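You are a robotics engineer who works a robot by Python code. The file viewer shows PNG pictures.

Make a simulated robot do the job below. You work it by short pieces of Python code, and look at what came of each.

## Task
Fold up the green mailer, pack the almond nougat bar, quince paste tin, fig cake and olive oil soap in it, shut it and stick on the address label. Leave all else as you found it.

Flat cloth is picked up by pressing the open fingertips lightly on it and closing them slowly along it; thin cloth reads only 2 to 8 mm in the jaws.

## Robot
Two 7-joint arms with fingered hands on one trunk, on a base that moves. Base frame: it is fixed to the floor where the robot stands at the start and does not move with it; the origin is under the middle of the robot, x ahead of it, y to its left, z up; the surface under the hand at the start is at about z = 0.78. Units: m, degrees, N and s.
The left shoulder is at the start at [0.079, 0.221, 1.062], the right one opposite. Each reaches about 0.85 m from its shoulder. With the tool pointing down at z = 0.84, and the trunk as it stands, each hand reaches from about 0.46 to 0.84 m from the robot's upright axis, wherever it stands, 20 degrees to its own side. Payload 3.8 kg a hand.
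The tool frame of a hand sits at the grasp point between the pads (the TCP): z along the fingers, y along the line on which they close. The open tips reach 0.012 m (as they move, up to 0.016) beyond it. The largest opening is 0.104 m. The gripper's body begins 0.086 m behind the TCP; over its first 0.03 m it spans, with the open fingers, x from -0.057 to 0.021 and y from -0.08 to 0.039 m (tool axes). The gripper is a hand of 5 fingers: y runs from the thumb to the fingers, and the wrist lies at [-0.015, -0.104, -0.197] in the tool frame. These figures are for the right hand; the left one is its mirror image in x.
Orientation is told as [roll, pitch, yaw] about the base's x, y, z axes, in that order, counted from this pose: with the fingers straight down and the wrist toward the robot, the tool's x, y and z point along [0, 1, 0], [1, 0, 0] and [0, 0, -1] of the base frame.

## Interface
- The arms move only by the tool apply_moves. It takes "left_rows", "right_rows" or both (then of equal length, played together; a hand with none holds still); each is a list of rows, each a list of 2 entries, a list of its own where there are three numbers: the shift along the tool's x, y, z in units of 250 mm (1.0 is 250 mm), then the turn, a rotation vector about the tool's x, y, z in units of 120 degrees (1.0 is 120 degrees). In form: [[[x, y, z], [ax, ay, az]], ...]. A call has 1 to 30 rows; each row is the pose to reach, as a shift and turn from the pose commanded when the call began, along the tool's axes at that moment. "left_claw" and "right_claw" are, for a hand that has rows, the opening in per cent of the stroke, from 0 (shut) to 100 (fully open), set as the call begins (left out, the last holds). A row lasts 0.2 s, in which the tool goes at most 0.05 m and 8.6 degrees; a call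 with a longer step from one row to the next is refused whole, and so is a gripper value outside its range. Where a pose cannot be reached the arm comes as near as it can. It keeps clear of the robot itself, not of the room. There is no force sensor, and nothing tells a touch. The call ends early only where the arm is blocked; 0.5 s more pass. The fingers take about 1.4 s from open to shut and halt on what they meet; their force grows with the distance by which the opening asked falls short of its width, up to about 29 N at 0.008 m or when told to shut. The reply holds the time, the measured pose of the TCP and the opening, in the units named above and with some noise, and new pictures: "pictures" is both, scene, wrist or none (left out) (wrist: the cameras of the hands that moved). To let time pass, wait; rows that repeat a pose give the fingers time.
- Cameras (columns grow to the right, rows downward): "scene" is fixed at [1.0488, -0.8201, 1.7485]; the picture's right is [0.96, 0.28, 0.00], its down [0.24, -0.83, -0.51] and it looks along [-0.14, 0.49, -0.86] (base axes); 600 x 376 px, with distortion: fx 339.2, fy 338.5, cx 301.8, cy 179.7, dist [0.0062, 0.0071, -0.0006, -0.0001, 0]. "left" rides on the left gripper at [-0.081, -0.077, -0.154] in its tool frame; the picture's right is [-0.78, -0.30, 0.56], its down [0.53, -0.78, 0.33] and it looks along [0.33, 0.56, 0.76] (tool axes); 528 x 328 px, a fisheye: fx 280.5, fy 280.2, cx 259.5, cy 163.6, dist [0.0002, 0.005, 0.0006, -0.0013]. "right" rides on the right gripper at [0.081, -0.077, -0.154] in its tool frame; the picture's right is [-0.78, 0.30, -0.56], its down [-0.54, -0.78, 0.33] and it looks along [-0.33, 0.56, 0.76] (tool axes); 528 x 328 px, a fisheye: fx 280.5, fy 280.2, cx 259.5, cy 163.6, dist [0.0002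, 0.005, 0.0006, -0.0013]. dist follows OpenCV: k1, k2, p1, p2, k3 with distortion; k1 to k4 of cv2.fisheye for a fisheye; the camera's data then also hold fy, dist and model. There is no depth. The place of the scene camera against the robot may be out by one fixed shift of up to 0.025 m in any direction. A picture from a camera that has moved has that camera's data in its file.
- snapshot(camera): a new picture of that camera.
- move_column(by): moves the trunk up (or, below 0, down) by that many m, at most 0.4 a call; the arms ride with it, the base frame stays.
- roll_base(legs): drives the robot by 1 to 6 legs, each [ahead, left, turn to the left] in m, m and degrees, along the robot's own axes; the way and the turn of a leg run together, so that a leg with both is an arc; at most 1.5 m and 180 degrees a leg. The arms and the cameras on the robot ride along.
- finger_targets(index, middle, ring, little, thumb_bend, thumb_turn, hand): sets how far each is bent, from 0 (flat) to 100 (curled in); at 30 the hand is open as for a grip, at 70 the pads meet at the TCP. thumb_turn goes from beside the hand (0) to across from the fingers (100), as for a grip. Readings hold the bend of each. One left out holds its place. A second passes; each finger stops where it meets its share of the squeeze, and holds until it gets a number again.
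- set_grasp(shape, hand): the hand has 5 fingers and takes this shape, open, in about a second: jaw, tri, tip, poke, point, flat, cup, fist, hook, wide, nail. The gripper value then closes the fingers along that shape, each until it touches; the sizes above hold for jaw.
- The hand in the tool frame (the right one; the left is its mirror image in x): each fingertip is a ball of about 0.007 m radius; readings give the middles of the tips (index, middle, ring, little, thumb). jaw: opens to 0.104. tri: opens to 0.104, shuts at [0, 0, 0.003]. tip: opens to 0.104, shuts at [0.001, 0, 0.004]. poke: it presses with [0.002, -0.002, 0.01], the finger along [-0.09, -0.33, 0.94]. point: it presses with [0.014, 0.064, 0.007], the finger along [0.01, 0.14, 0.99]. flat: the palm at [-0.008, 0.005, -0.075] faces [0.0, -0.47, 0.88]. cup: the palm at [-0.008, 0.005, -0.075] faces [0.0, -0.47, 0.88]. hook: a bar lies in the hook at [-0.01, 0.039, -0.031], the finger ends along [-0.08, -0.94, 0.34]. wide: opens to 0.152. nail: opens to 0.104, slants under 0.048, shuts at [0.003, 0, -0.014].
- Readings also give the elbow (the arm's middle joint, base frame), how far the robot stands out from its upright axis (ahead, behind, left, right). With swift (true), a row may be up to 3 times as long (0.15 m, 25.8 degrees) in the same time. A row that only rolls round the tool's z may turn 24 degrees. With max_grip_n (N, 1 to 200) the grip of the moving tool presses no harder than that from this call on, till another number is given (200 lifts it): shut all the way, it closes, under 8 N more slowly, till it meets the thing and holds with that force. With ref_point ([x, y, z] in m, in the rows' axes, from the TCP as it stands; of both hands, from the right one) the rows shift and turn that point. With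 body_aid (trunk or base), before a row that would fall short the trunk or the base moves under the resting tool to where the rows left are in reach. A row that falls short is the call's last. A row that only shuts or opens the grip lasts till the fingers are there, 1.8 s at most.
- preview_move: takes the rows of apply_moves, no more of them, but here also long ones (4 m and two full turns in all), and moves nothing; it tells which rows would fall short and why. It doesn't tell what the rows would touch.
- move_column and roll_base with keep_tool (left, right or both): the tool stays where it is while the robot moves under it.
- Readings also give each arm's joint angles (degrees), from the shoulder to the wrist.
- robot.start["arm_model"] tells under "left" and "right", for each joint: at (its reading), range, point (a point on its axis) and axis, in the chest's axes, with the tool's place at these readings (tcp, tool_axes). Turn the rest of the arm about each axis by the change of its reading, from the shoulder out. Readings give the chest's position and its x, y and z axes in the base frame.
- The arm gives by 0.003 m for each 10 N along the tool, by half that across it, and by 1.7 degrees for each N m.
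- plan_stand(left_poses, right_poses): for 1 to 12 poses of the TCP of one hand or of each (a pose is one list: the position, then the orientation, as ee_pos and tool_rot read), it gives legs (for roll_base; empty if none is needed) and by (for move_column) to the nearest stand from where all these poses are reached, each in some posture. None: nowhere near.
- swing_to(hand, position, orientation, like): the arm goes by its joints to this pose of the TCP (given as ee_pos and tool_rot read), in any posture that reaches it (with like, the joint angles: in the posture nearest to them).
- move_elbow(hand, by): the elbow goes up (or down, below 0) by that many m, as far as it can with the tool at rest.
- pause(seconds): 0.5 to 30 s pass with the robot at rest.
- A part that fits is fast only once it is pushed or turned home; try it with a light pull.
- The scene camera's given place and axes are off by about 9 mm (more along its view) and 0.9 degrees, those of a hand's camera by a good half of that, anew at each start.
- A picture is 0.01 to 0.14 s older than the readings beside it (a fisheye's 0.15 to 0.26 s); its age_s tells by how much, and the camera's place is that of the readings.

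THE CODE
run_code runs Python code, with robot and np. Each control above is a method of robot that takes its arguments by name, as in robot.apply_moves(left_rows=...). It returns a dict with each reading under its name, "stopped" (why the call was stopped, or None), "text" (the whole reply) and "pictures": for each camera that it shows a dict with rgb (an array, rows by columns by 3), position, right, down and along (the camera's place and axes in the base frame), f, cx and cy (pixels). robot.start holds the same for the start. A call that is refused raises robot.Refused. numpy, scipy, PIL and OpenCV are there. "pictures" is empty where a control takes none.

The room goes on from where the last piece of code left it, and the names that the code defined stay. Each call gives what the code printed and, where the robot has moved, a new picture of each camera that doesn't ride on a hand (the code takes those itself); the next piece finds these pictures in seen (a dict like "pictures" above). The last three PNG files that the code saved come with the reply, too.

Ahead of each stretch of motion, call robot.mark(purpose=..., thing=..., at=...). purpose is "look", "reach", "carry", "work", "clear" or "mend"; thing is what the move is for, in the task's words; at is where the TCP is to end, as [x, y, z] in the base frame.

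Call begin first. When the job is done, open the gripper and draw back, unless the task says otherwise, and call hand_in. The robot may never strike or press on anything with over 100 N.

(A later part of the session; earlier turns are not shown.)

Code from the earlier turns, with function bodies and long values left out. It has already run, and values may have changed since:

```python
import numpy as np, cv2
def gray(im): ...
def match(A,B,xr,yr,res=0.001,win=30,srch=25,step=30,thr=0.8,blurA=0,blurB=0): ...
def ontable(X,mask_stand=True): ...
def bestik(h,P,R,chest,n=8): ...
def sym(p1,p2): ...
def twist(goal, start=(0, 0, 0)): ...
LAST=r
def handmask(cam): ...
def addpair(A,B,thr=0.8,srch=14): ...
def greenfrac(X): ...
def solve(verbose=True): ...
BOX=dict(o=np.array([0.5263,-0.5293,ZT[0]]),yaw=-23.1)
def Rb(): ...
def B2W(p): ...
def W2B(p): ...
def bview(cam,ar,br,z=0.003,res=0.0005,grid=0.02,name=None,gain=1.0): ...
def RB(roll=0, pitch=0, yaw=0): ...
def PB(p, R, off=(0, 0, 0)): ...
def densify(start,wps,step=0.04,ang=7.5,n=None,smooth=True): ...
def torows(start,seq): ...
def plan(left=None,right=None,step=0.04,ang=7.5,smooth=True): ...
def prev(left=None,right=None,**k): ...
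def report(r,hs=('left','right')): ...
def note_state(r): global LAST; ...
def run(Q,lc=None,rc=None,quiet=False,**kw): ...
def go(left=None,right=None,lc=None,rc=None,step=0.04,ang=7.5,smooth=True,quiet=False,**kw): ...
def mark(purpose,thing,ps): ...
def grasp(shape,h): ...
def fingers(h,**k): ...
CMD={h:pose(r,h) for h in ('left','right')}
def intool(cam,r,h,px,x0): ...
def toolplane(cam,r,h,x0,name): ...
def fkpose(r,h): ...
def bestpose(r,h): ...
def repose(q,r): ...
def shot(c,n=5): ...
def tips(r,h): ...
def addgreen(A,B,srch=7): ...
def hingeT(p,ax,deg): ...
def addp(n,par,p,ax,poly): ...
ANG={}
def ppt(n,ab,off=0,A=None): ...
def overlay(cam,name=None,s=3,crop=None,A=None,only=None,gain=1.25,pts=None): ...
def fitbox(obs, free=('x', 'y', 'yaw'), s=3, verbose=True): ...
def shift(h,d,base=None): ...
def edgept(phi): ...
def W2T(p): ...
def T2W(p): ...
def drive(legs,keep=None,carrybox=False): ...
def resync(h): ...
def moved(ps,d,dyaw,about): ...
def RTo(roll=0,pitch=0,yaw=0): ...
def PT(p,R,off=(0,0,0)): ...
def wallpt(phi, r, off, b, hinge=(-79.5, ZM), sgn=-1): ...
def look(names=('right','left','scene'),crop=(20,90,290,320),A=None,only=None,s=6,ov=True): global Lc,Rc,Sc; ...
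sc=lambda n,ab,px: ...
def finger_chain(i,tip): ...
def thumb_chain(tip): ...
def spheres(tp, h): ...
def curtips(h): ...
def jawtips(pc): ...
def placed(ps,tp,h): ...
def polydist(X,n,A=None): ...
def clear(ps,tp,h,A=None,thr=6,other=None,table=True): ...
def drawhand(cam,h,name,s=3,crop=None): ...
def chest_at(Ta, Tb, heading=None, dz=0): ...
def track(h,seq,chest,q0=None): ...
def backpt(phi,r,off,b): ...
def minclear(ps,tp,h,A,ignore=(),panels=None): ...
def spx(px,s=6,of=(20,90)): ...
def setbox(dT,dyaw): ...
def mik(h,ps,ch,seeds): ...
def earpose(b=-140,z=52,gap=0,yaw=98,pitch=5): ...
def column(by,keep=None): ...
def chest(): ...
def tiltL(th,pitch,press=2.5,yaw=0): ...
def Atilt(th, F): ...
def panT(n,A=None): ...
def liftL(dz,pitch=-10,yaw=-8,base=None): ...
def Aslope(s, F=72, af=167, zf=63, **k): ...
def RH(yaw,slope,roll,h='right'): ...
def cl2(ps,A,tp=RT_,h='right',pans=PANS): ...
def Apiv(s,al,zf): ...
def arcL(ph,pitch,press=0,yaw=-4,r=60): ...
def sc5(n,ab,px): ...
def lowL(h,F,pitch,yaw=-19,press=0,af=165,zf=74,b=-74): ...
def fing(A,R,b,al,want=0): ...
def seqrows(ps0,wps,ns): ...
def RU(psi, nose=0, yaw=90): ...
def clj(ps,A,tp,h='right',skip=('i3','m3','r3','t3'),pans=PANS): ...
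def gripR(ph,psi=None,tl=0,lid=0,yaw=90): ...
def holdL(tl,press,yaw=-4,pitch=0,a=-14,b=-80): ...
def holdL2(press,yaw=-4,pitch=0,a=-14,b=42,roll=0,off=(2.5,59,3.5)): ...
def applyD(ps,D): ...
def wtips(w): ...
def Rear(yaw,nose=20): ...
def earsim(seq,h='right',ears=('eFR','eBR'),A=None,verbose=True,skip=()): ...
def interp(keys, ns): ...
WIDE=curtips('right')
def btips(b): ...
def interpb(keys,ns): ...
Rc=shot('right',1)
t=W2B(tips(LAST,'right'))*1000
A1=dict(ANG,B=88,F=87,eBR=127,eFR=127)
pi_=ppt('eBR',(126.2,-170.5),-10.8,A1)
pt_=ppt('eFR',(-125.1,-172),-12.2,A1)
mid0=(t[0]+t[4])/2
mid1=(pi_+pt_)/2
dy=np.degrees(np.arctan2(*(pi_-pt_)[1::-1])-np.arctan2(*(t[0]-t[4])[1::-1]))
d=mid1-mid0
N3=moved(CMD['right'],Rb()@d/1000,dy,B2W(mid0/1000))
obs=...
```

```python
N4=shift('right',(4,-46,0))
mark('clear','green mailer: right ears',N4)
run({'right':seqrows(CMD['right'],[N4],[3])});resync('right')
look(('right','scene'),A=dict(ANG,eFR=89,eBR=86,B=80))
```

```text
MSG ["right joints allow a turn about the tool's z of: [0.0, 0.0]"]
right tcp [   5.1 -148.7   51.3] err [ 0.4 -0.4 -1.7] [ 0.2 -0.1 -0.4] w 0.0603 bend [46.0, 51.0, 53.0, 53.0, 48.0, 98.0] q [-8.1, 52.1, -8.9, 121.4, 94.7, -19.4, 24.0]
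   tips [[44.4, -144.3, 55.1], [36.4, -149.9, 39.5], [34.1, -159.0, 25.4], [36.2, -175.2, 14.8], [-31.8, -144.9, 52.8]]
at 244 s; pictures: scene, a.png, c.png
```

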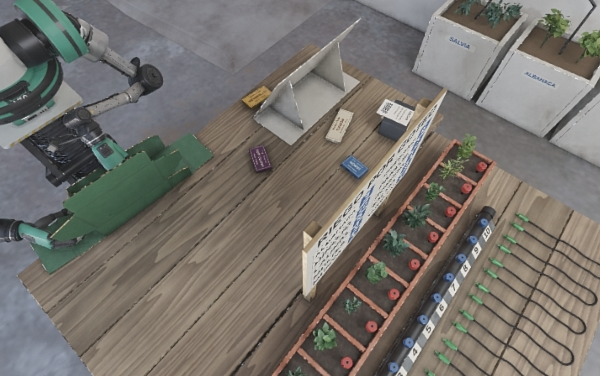

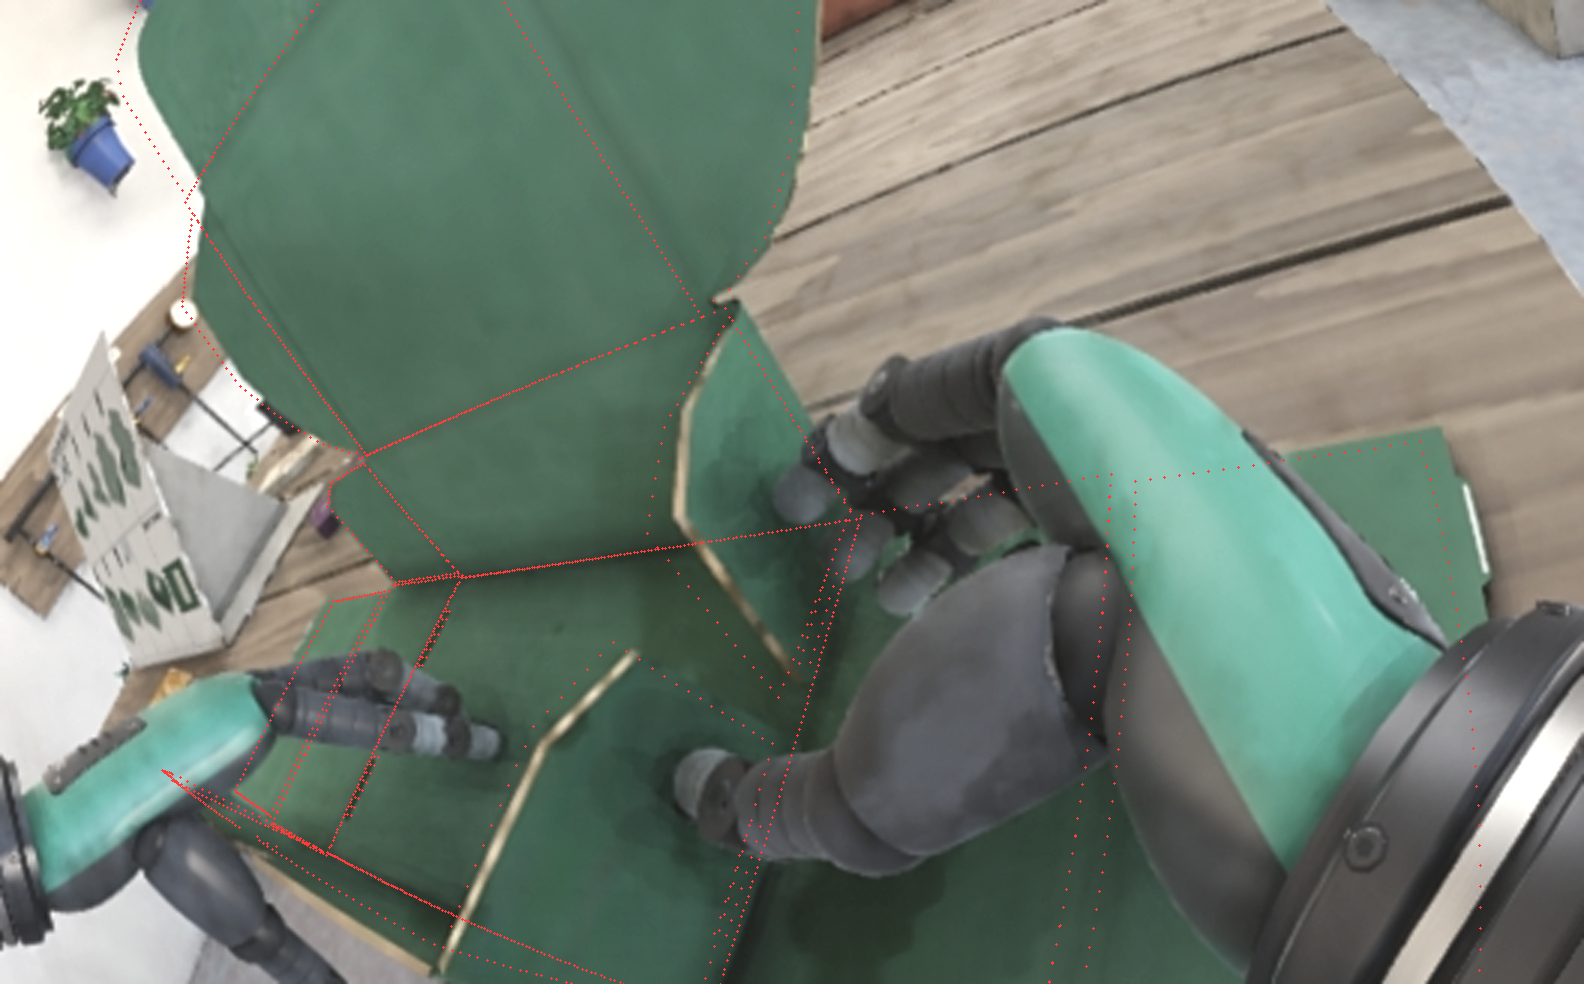

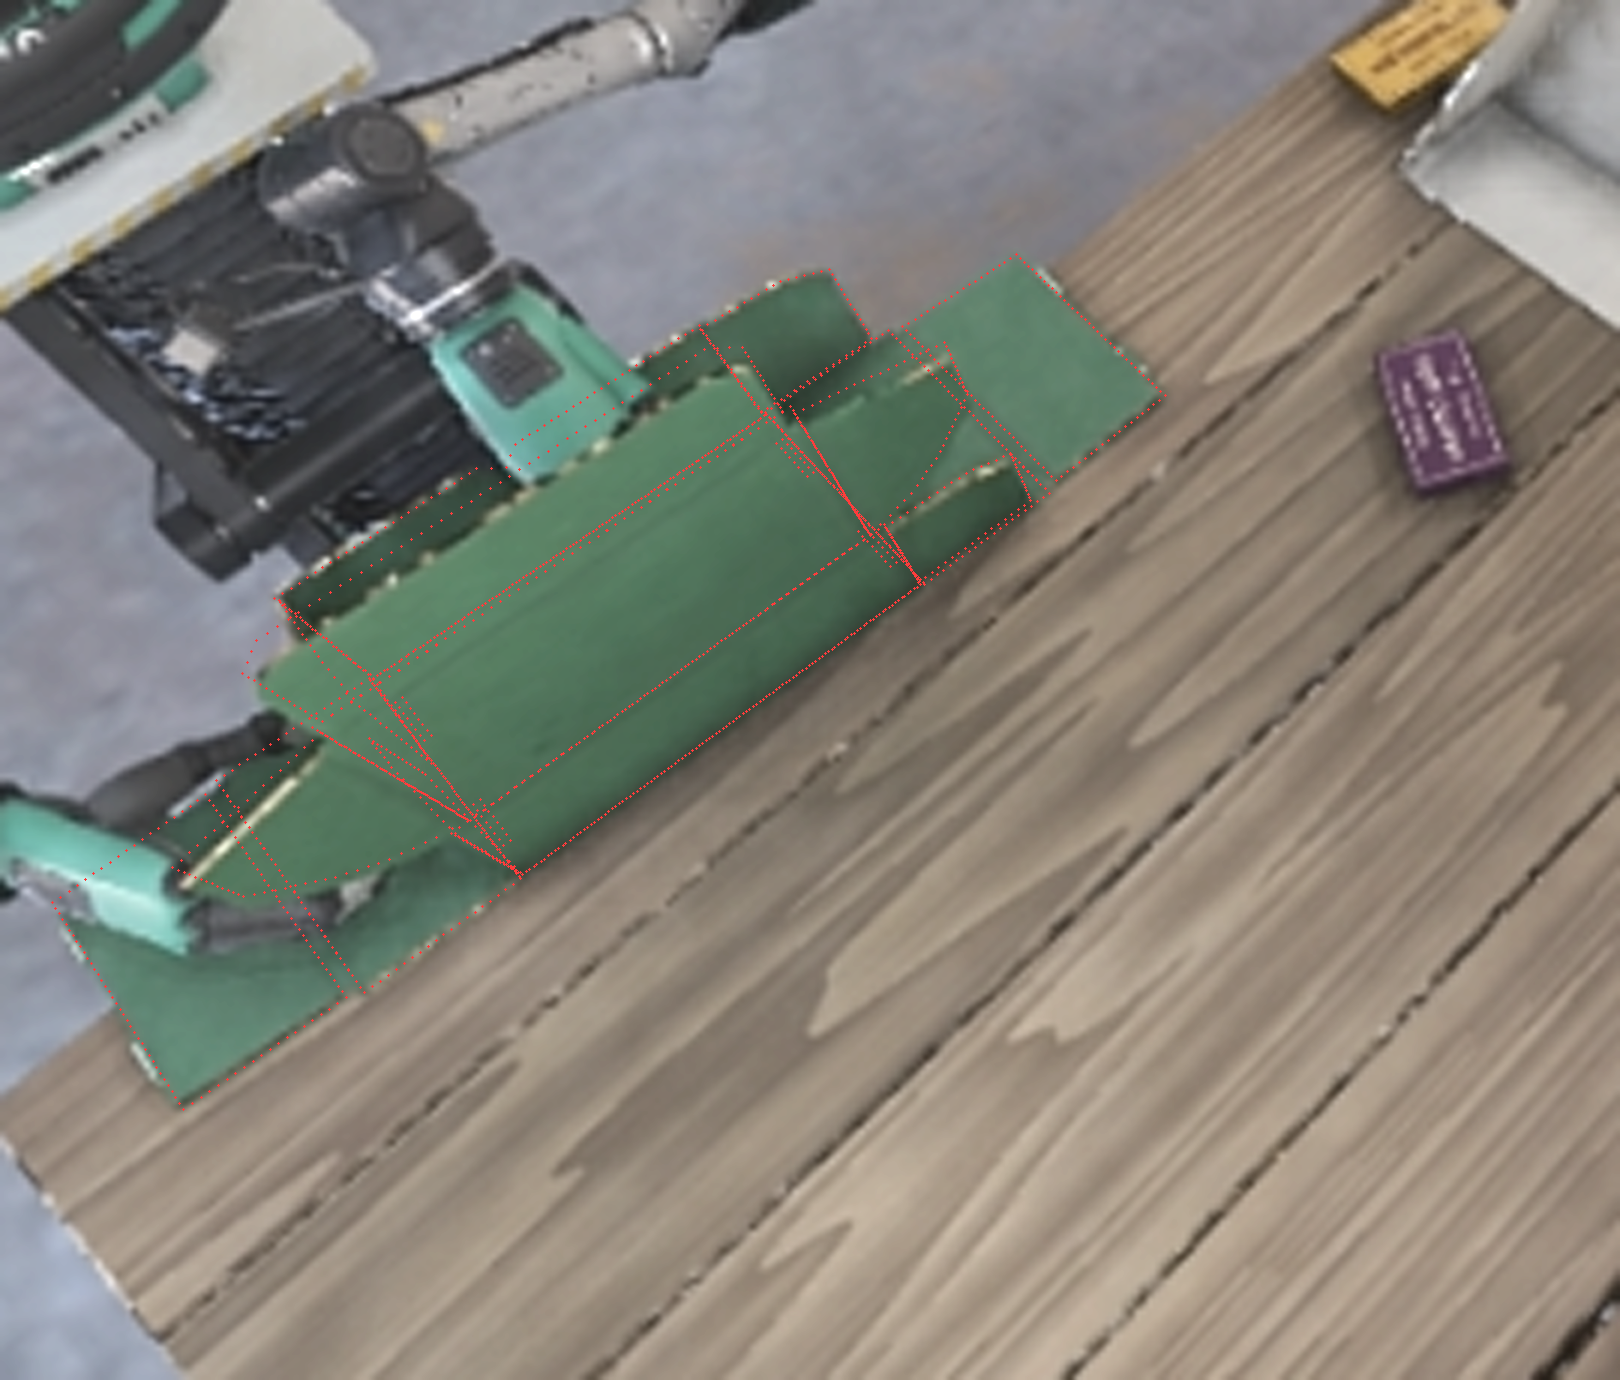

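```python
obs=[(Rc,'eBR',(157,-170),(687,410)),(Rc,'eBR',(145,-196),(679,516)),(Rc,'eBR',(83,-196),(797,680)),(Rc,'B',(163,-120.5),(738,299)),(Rc,'base',(-58,117.5),(347,820)),
(Rc,'iR',(74,-295),(1441,428)),(Rc,'eFR',(-158,-170),(543,748)),(Rc,'eFR',(-146,-196),(635,653)),(Rc,'eFR',(-160.5,-120.5),(441,975)),(Rc,'iL',(74,295),(330,597)),(Rc,'lid',(310,112),(203,205)),
sc('iR',(74,-295),(178,1108)),sc('iL',(74,295),(1165,392)),sc('iL',(-74,295),(1012,255)),sc('dR',(286,-187),(183,886)),sc('dL',(286,187),(945,360)),sc('F',(-163,-120.5),(275,598))]
ANG.update(eFR=85,eBR=83)
fitbox(obs,free=('x','y','yaw','F','B','lid','eFR','eBR'))
print(W2T(BOX['o']));print(clear(bestpose(LAST,'right'),curtips('right'),'right',thr=15))
overlay(Rc,'a.png');
```

```text
{'x': 346.7, 'y': -483.2, 'yaw': -27.7, 'F': 81.8, 'B': 78.7, 'lid': -2.0, 'eFR': 80.0, 'eBR': 81.8} res px [-0.3, -0.4, -1.4, -0.9, 2.0, 2.4, -1.1, 0.4, 1.6, -1.5, -4.1, 2.0, 0.2, 0.4, -0.1, -0.8, 1.6, 0.1, 1.5, 1.6, 0.4, -0.3, 0.1, 1.3, -0.8, 0.9, -0.2, 0.3, -1.2, -0.2, 0.4, -1.1, -1.7, -0.3]
[-183.29181192  -28.017894      0.        ]
{'t3-eFR': 2, 'i3-eBR': 6, 'm3-eBR': 10, 'l2-oR': 8, 'l1-oR': 13, 'l3-oR': 5, 'l2-sR': 12, 'l1-sR': 13, 'l2-iR': 13, 'l1-iR': 13, 'l2-table': 11, 'l3-table': 8}
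at 244 s; pictures: a.png
```

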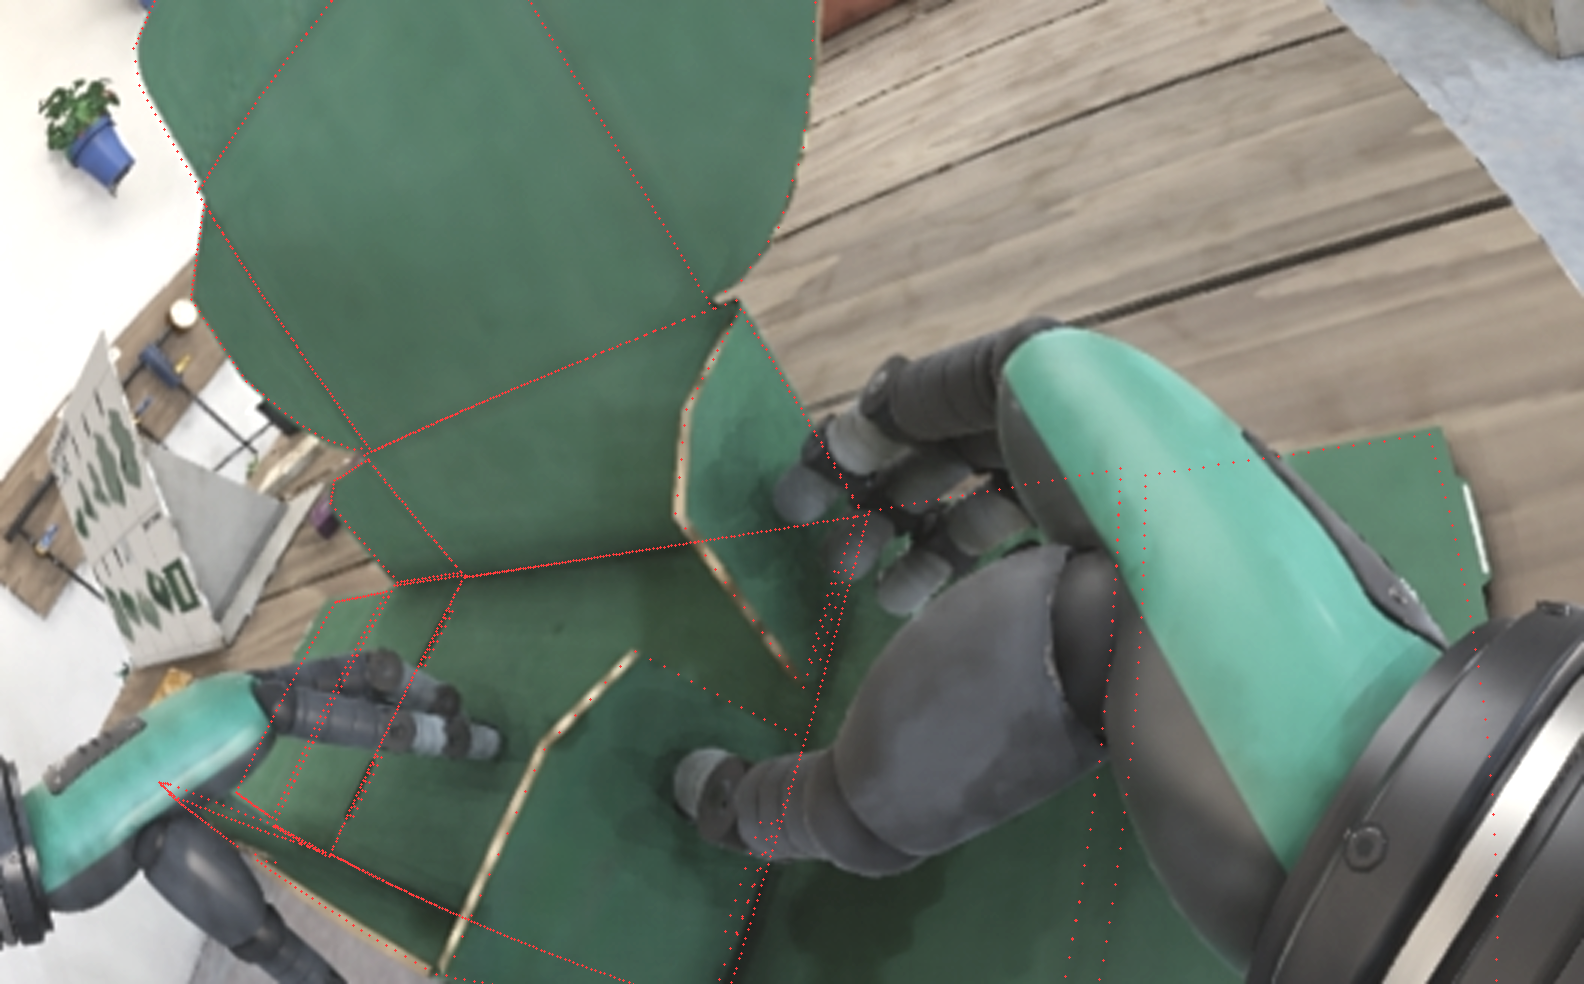

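```python
t=W2B(tips(LAST,'right'))*1000
N5=shift('right',(-2,-88-(t[0,1]+t[4,1])/2,0))
print(clear(N5,curtips('right'),'right',dict(ANG,eFR=140,eBR=139),thr=8,other=(bestpose(LAST,'left'),curtips('left'),'left')))
mark('work','green mailer: crease the right ears further',N5)
run({'right':seqrows(CMD['right'],[shift('right',(-4,30,0)),N5],[2,3])})
R1=shot('right',1);overlay(R1,'b.png',A=dict(ANG,eFR=138,eBR=137,F=86))
N6=shift('right',(6,-64,0));mark('clear','green mailer: right ears',N6)
run({'right':seqrows(CMD['right'],[N6],[3])});resync('right')
look(('right','scene'),A=dict(ANG,eFR=90,eBR=90))
```

```text
{'l3-base': 5, 'i3-eBR': 6, 'l3-oR': 5, 'l3-table': 8}
MSG ["right joints allow a turn about the tool's z of: [140.0, 0.0]"]
right tcp [  2.7 -93.8  50.7] err [ 1.1 -1.1 -0.3] [ 0.  -0.   0.1] w 0.0602 bend [45.0, 51.0, 53.0, 53.0, 50.0, 98.0] q [-1.5, 45.4, -17.3, 122.9, 68.6, -20.5, 44.9]
   tips [[40.8, -88.9, 55.8], [33.6, -94.4, 39.2], [31.3, -103.6, 25.1], [33.3, -119.8, 14.6], [-33.7, -88.5, 52.9]]
MSG ["right joints allow a turn about the tool's z of: [0.0, -180.0]"]
right tcp [   7.4 -155.8   50.4] err [-0.2  0.9 -0.6] [ 0.  -0.   0.1] w 0.0608 bend [45.0, 51.0, 53.0, 53.0, 50.0, 97.0] q [-8.0, 54.7, -8.8, 120.3, 102.0, -18.4, 18.7]
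   tips [[46.3, -151.1, 55.6], [39.2, -156.6, 39.1], [36.8, -165.8, 25.0], [38.9, -182.0, 14.4], [-28.2, -151.4, 54.6]]
at 246 s; pictures: scene, b.png, a.png, c.png
```

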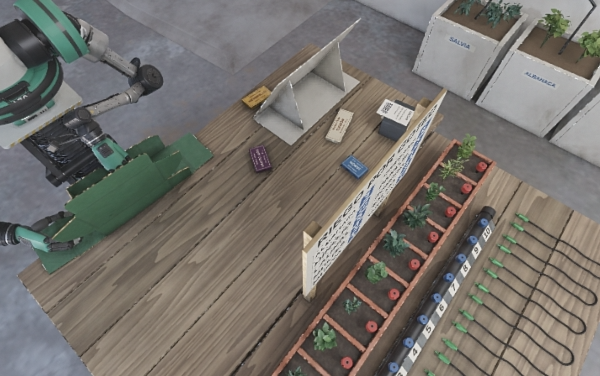

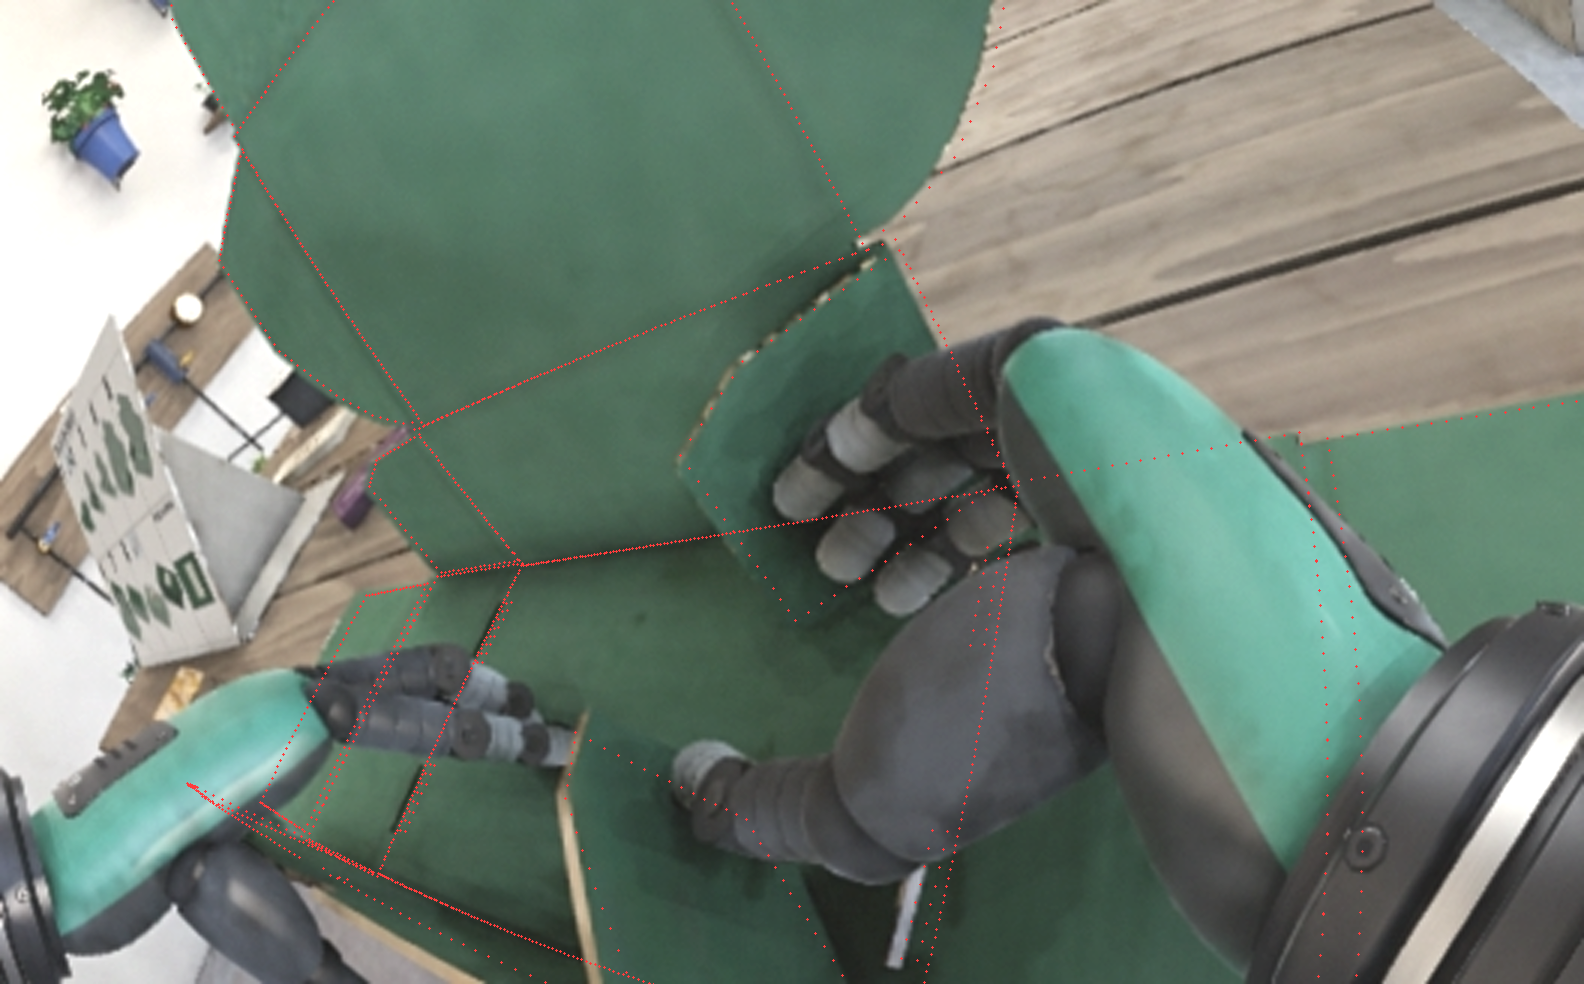

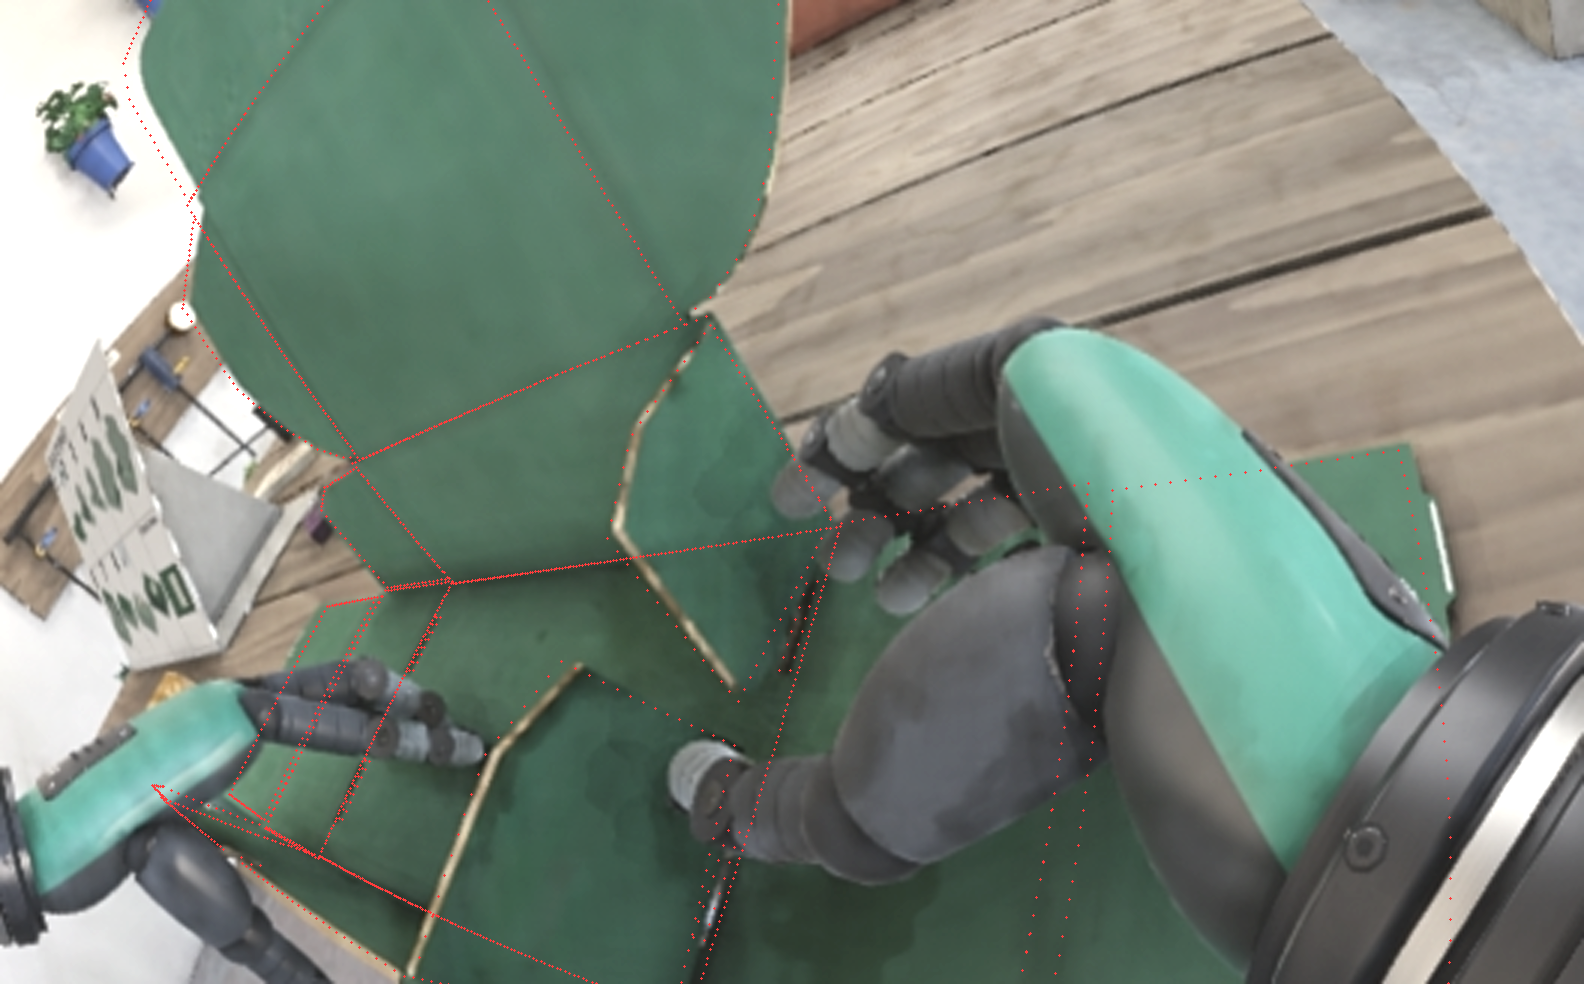

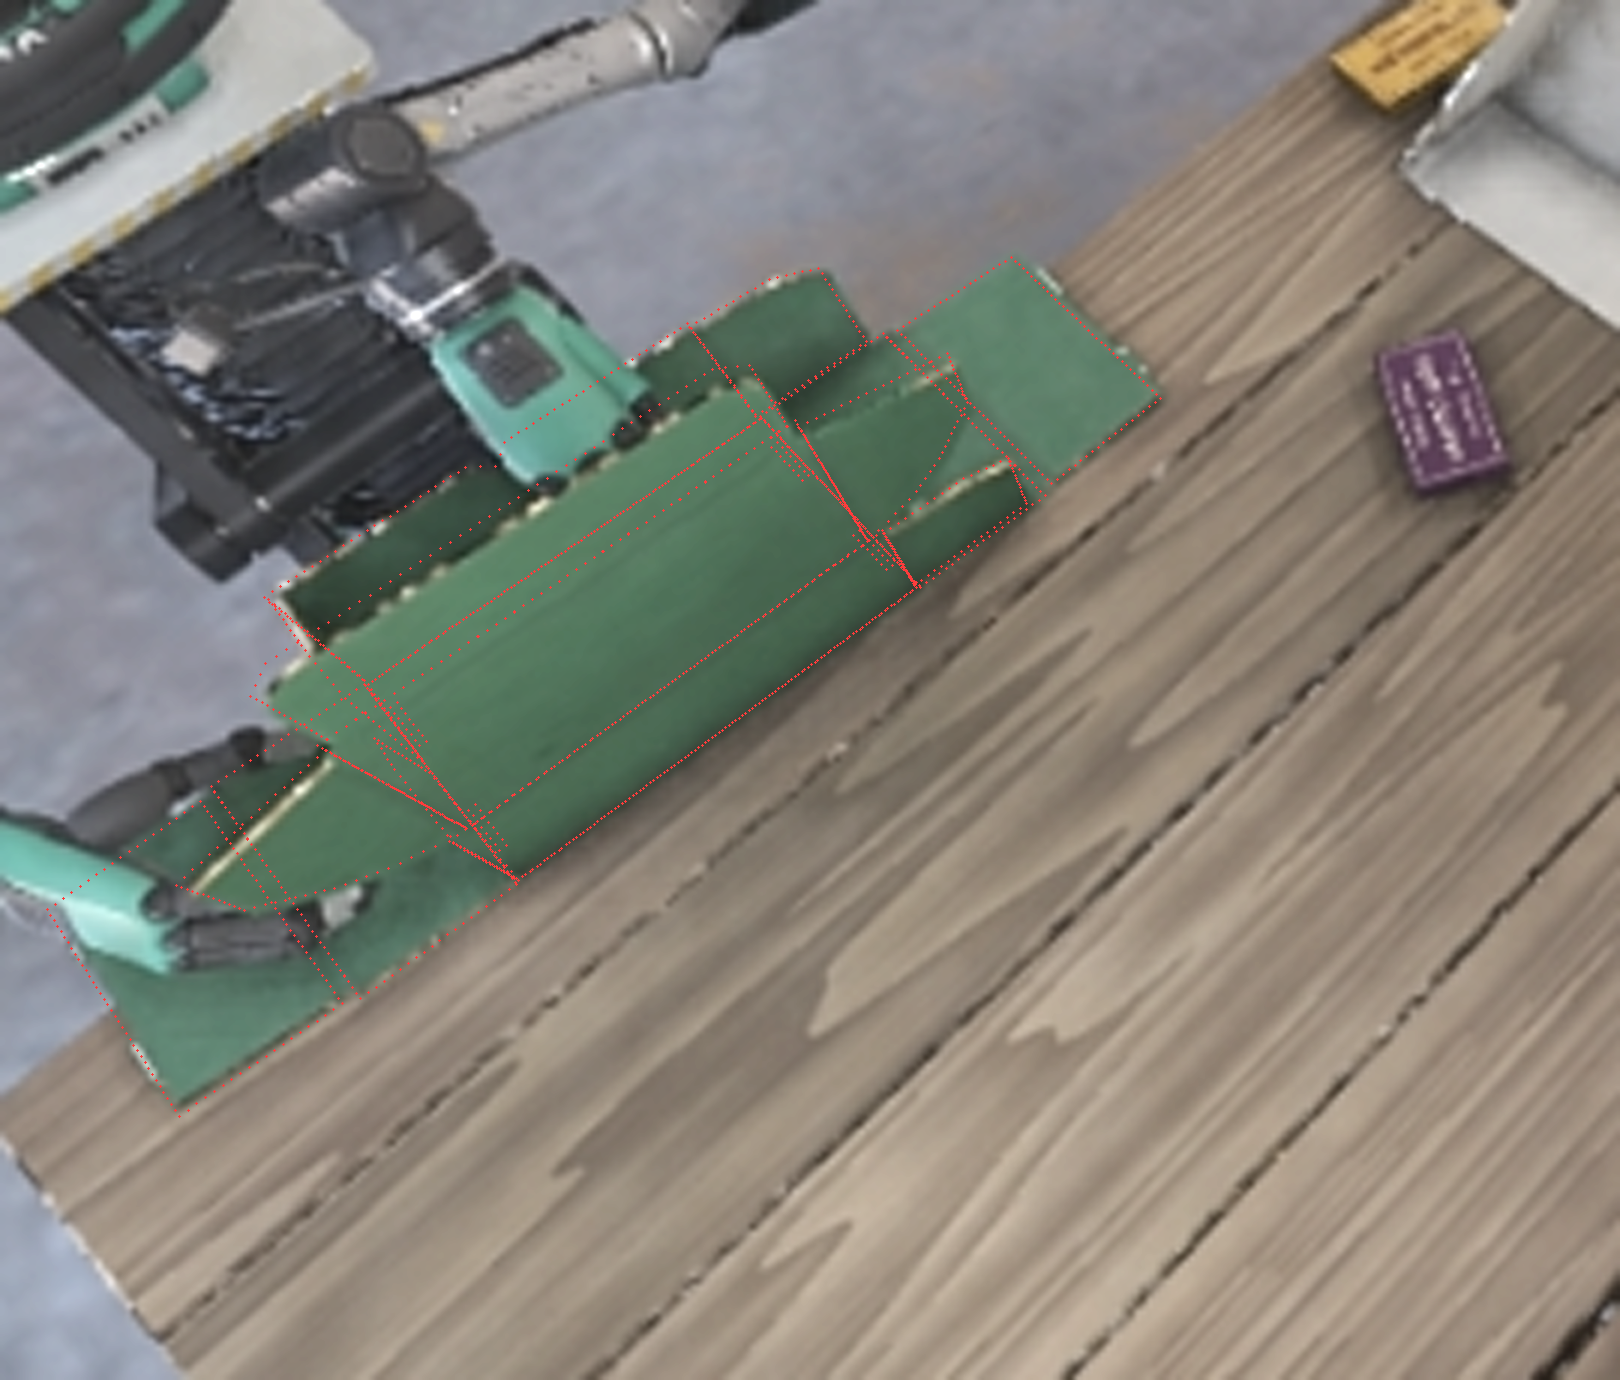

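```python
ANG.update(eFR=90,eBR=90,B=77.5,F=82)
BOX['o']=BOX['o']+Rb()@np.array([0,0.002,0])
IX=WIDE[0];TH=WIDE[4]
Ba=PB((106,-140,60),Rear(101),IX);Bb=PB((106,-108,60),Rear(104),IX);Bc=PB((86.5,-108,60),Rear(104),IX);Bd=PB((90,-142,60),Rear(97),IX)
Fa=PB((-103,-142,62),Rear(80),TH);Fb=PB((-103,-109,62),Rear(76),TH);Fc=PB((-88.5,-109,62),Rear(76),TH)
for n,p,A in (('Ba',Ba,ANG),('Bb',Bb,ANG),('Bc',Bc,dict(ANG,B=92)),('Bd',Bd,dict(ANG,B=89)),('Fa',Fa,dict(ANG,B=89)),('Fb',Fb,dict(ANG,B=89)),('Fc',Fc,dict(ANG,B=89,F=91))):
    print(n,(W2B(p[0])*1000).round(),clear(p,WIDE,'right',A,thr=9,other=(bestpose(LAST,'left'),curtips('left'),'left')))
prev(right=[Ba,Bb,Bc,Bd,Fa,Fb,Fc]);
def sidept(ph,r,off,a,s='R'):
    A=dict(ANG);A['o'+s]=ph
    return ppt('o'+s,(a,(122.5+r)*(-1 if s=='R' else 1)),off,A)
ch=chest()
for yaw in (75,90,100):
  for nose in (0,10):
    U=[PB(sidept(ph,62,-9 if ph else -20,-52),Rear(yaw,nose),IX) for ph in (0,30,60,90)]
    print(yaw,nose,track('right',U,ch));print('   ',clear(U[0],WIDE,'right',dict(ANG,B=89),thr=14))
```

```text
Ba [  23. -145.   50.] {}
Bb [  23. -117.   50.] {'i2-B': 1, 'i3-B': 1, 'i2-eBR': 2, 'i3-eBR': 2}
Bc [   3. -117.   50.] {'i2-B': -1, 'i3-B': -1, 'm3-B': 2, 'r3-B': 5, 'i2-eBR': 0, 'i3-eBR': 0, 'm3-eBR': 4, 'r3-eBR': 5}
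Bd [   6. -141.   50.] {}
Fa [ -19. -143.   57.] {}
Fb [ -19. -116.   57.] {'t3-F': 6, 't3-eFR': 8}
Fc [  -5. -116.   57.] {'t2-F': 7, 't3-F': 1, 't2-eFR': 8, 't3-eFR': 4}
8 rows: every row is in reach
right fingertips at the last pose, as now bent (base frame): [[0.323, -0.604, 0.841], [0.314, -0.604, 0.825], [0.305, -0.609, 0.811], [0.296, -0.624, 0.801], [0.265, -0.557, 0.841]]
75 0 [(0, 0, [-38, 5, 6, 115, 126, -42, -35]), (0, 0, [-42, 7, 5, 125, 124, -37, -30]), (0, 0, [-44, 9, 2, 131, 120, -32, -27]), (0, 0, [-44, 9, -4, 133, 116, -27, -26])]
    {'i1-oR': 9, 'i3-oR': 9, 'i2-oR': 8, 'i1-sR': 8, 'i3-sR': 10, 'i2-sR': 8, 'i1-iR': 8, 'i3-iR': 14, 'i2-iR': 8}
75 10 [(0, 0, [-42, 10, 4, 123, 117, -32, -30]), (0, 0, [-46, 15, 4, 132, 114, -27, -23]), (0, 0, [-47, 19, 1, 137, 109, -20, -17]), (0, 0, [-44, 25, -7, 140, 101, -9, -10])]
    {'i1-oR': 3, 'i3-oR': 6, 'i2-oR': 2, 'i1-sR': 2, 'i3-sR': 8, 'i2-sR': 2, 'i1-iR': 2, 'i3-iR': 12, 'i2-iR': 3}
90 0 [(0, 0, [-33, 20, 6, 110, 130, -51, -29]), (0, 0, [-37, 22, 8, 120, 129, -47, -24]), (0, 0, [-38, 24, 7, 126, 127, -42, -20]), (0, 0, [-38, 24, 2, 130, 123, -36, -18])]
    {'i1-oR': 13, 'i3-oR': 9, 'i2-oR': 9, 'i1-sR': 8, 'i3-sR': 10, 'i2-sR': 8, 'i1-iR': 6, 'i3-iR': 13, 'i2-iR': 7}
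90 10 [(0, 0, [-36, 25, 7, 117, 123, -42, -26]), (0, 0, [-41, 29, 9, 126, 122, -38, -20]), (0, 0, [-42, 31, 8, 132, 119, -33, -15]), (0, 0, [-40, 34, 3, 136, 114, -26, -11])]
    {'i1-oR': 7, 'i3-oR': 6, 'i2-oR': 4, 'i1-sR': 2, 'i3-sR': 7, 'i2-sR': 2, 'i1-iR': 0, 'i3-iR': 10, 'i2-iR': 0}
100 0 [(0, 0, [-27, 28, 5, 105, 131, -59, -26]), (0, 0, [-32, 30, 8, 114, 132, -55, -21]), (0, 0, [-33, 31, 8, 121, 130, -50, -17]), (0, 0, [-32, 32, 4, 125, 126, -45, -15])]
    {'i2-oR': 9, 'i3-oR': 9, 'i1-sR': 10, 'i3-sR': 10, 'i2-sR': 8, 'i1-iR': 5, 'i3-iR': 12, 'i2-iR': 7}
100 10 [(0, 0, [-31, 32, 7, 112, 126, -51, -25]), (0, 0, [-35, 35, 11, 121, 126, -48, -19]), (0, 0, [-37, 37, 10, 127, 124, -43, -14]), (0, 0, [-35, 39, 6, 131, 120, -37, -10])]
    {'i1-oR': 10, 'i3-oR': 6, 'i2-oR': 5, 'i1-sR': 4, 'i3-sR': 7, 'i2-sR': 3, 'i1-iR': -2, 'i3-iR': 10, 'i2-iR': 0}
at 246 s; pictures: scene
```

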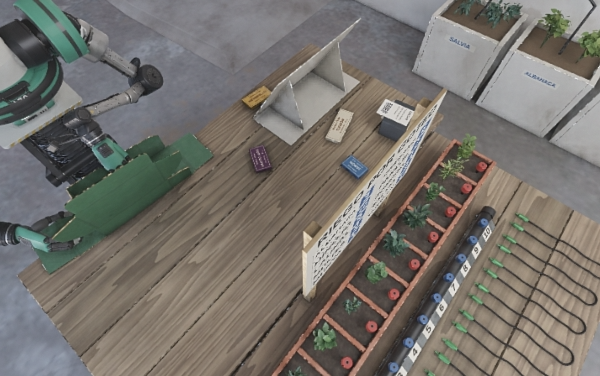

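```python
Ba=PB((112,-138,60),Rear(101),IX);Bb=PB((112,-108,60),Rear(104),IX);Bc=PB((89.5,-108,60),Rear(104),IX)
mark('work','green mailer: back wall upright',Bc)
run({'right':seqrows(CMD['right'],[Ba,Bb,Bc],[6,2,3])},rc=100)
look(('right','scene','left'),A=dict(ANG,B=90))
```

```text
MSG ["right joints allow a turn about the tool's z of: [170.0, -160.0]"]
right tcp [   7.2 -119.2   51.2] err [ 0.7 -1.9  1.4] [-0.1 -0.  -0.1] w 0.1519 bend [13.0, 16.0, 13.0, 0.0, 0.0, 100.0] q [7.7, 47.7, -16.3, 111.3, 107.0, -37.6, 9.8]
   tips [[90.7, -110.5, 62.7], [92.0, -114.5, 46.2], [94.4, -123.4, 32.1], [93.3, -148.3, 21.6], [-69.7, -152.7, 56.8]]
at 249 s; pictures: scene, a.png, b.png, c.png
```

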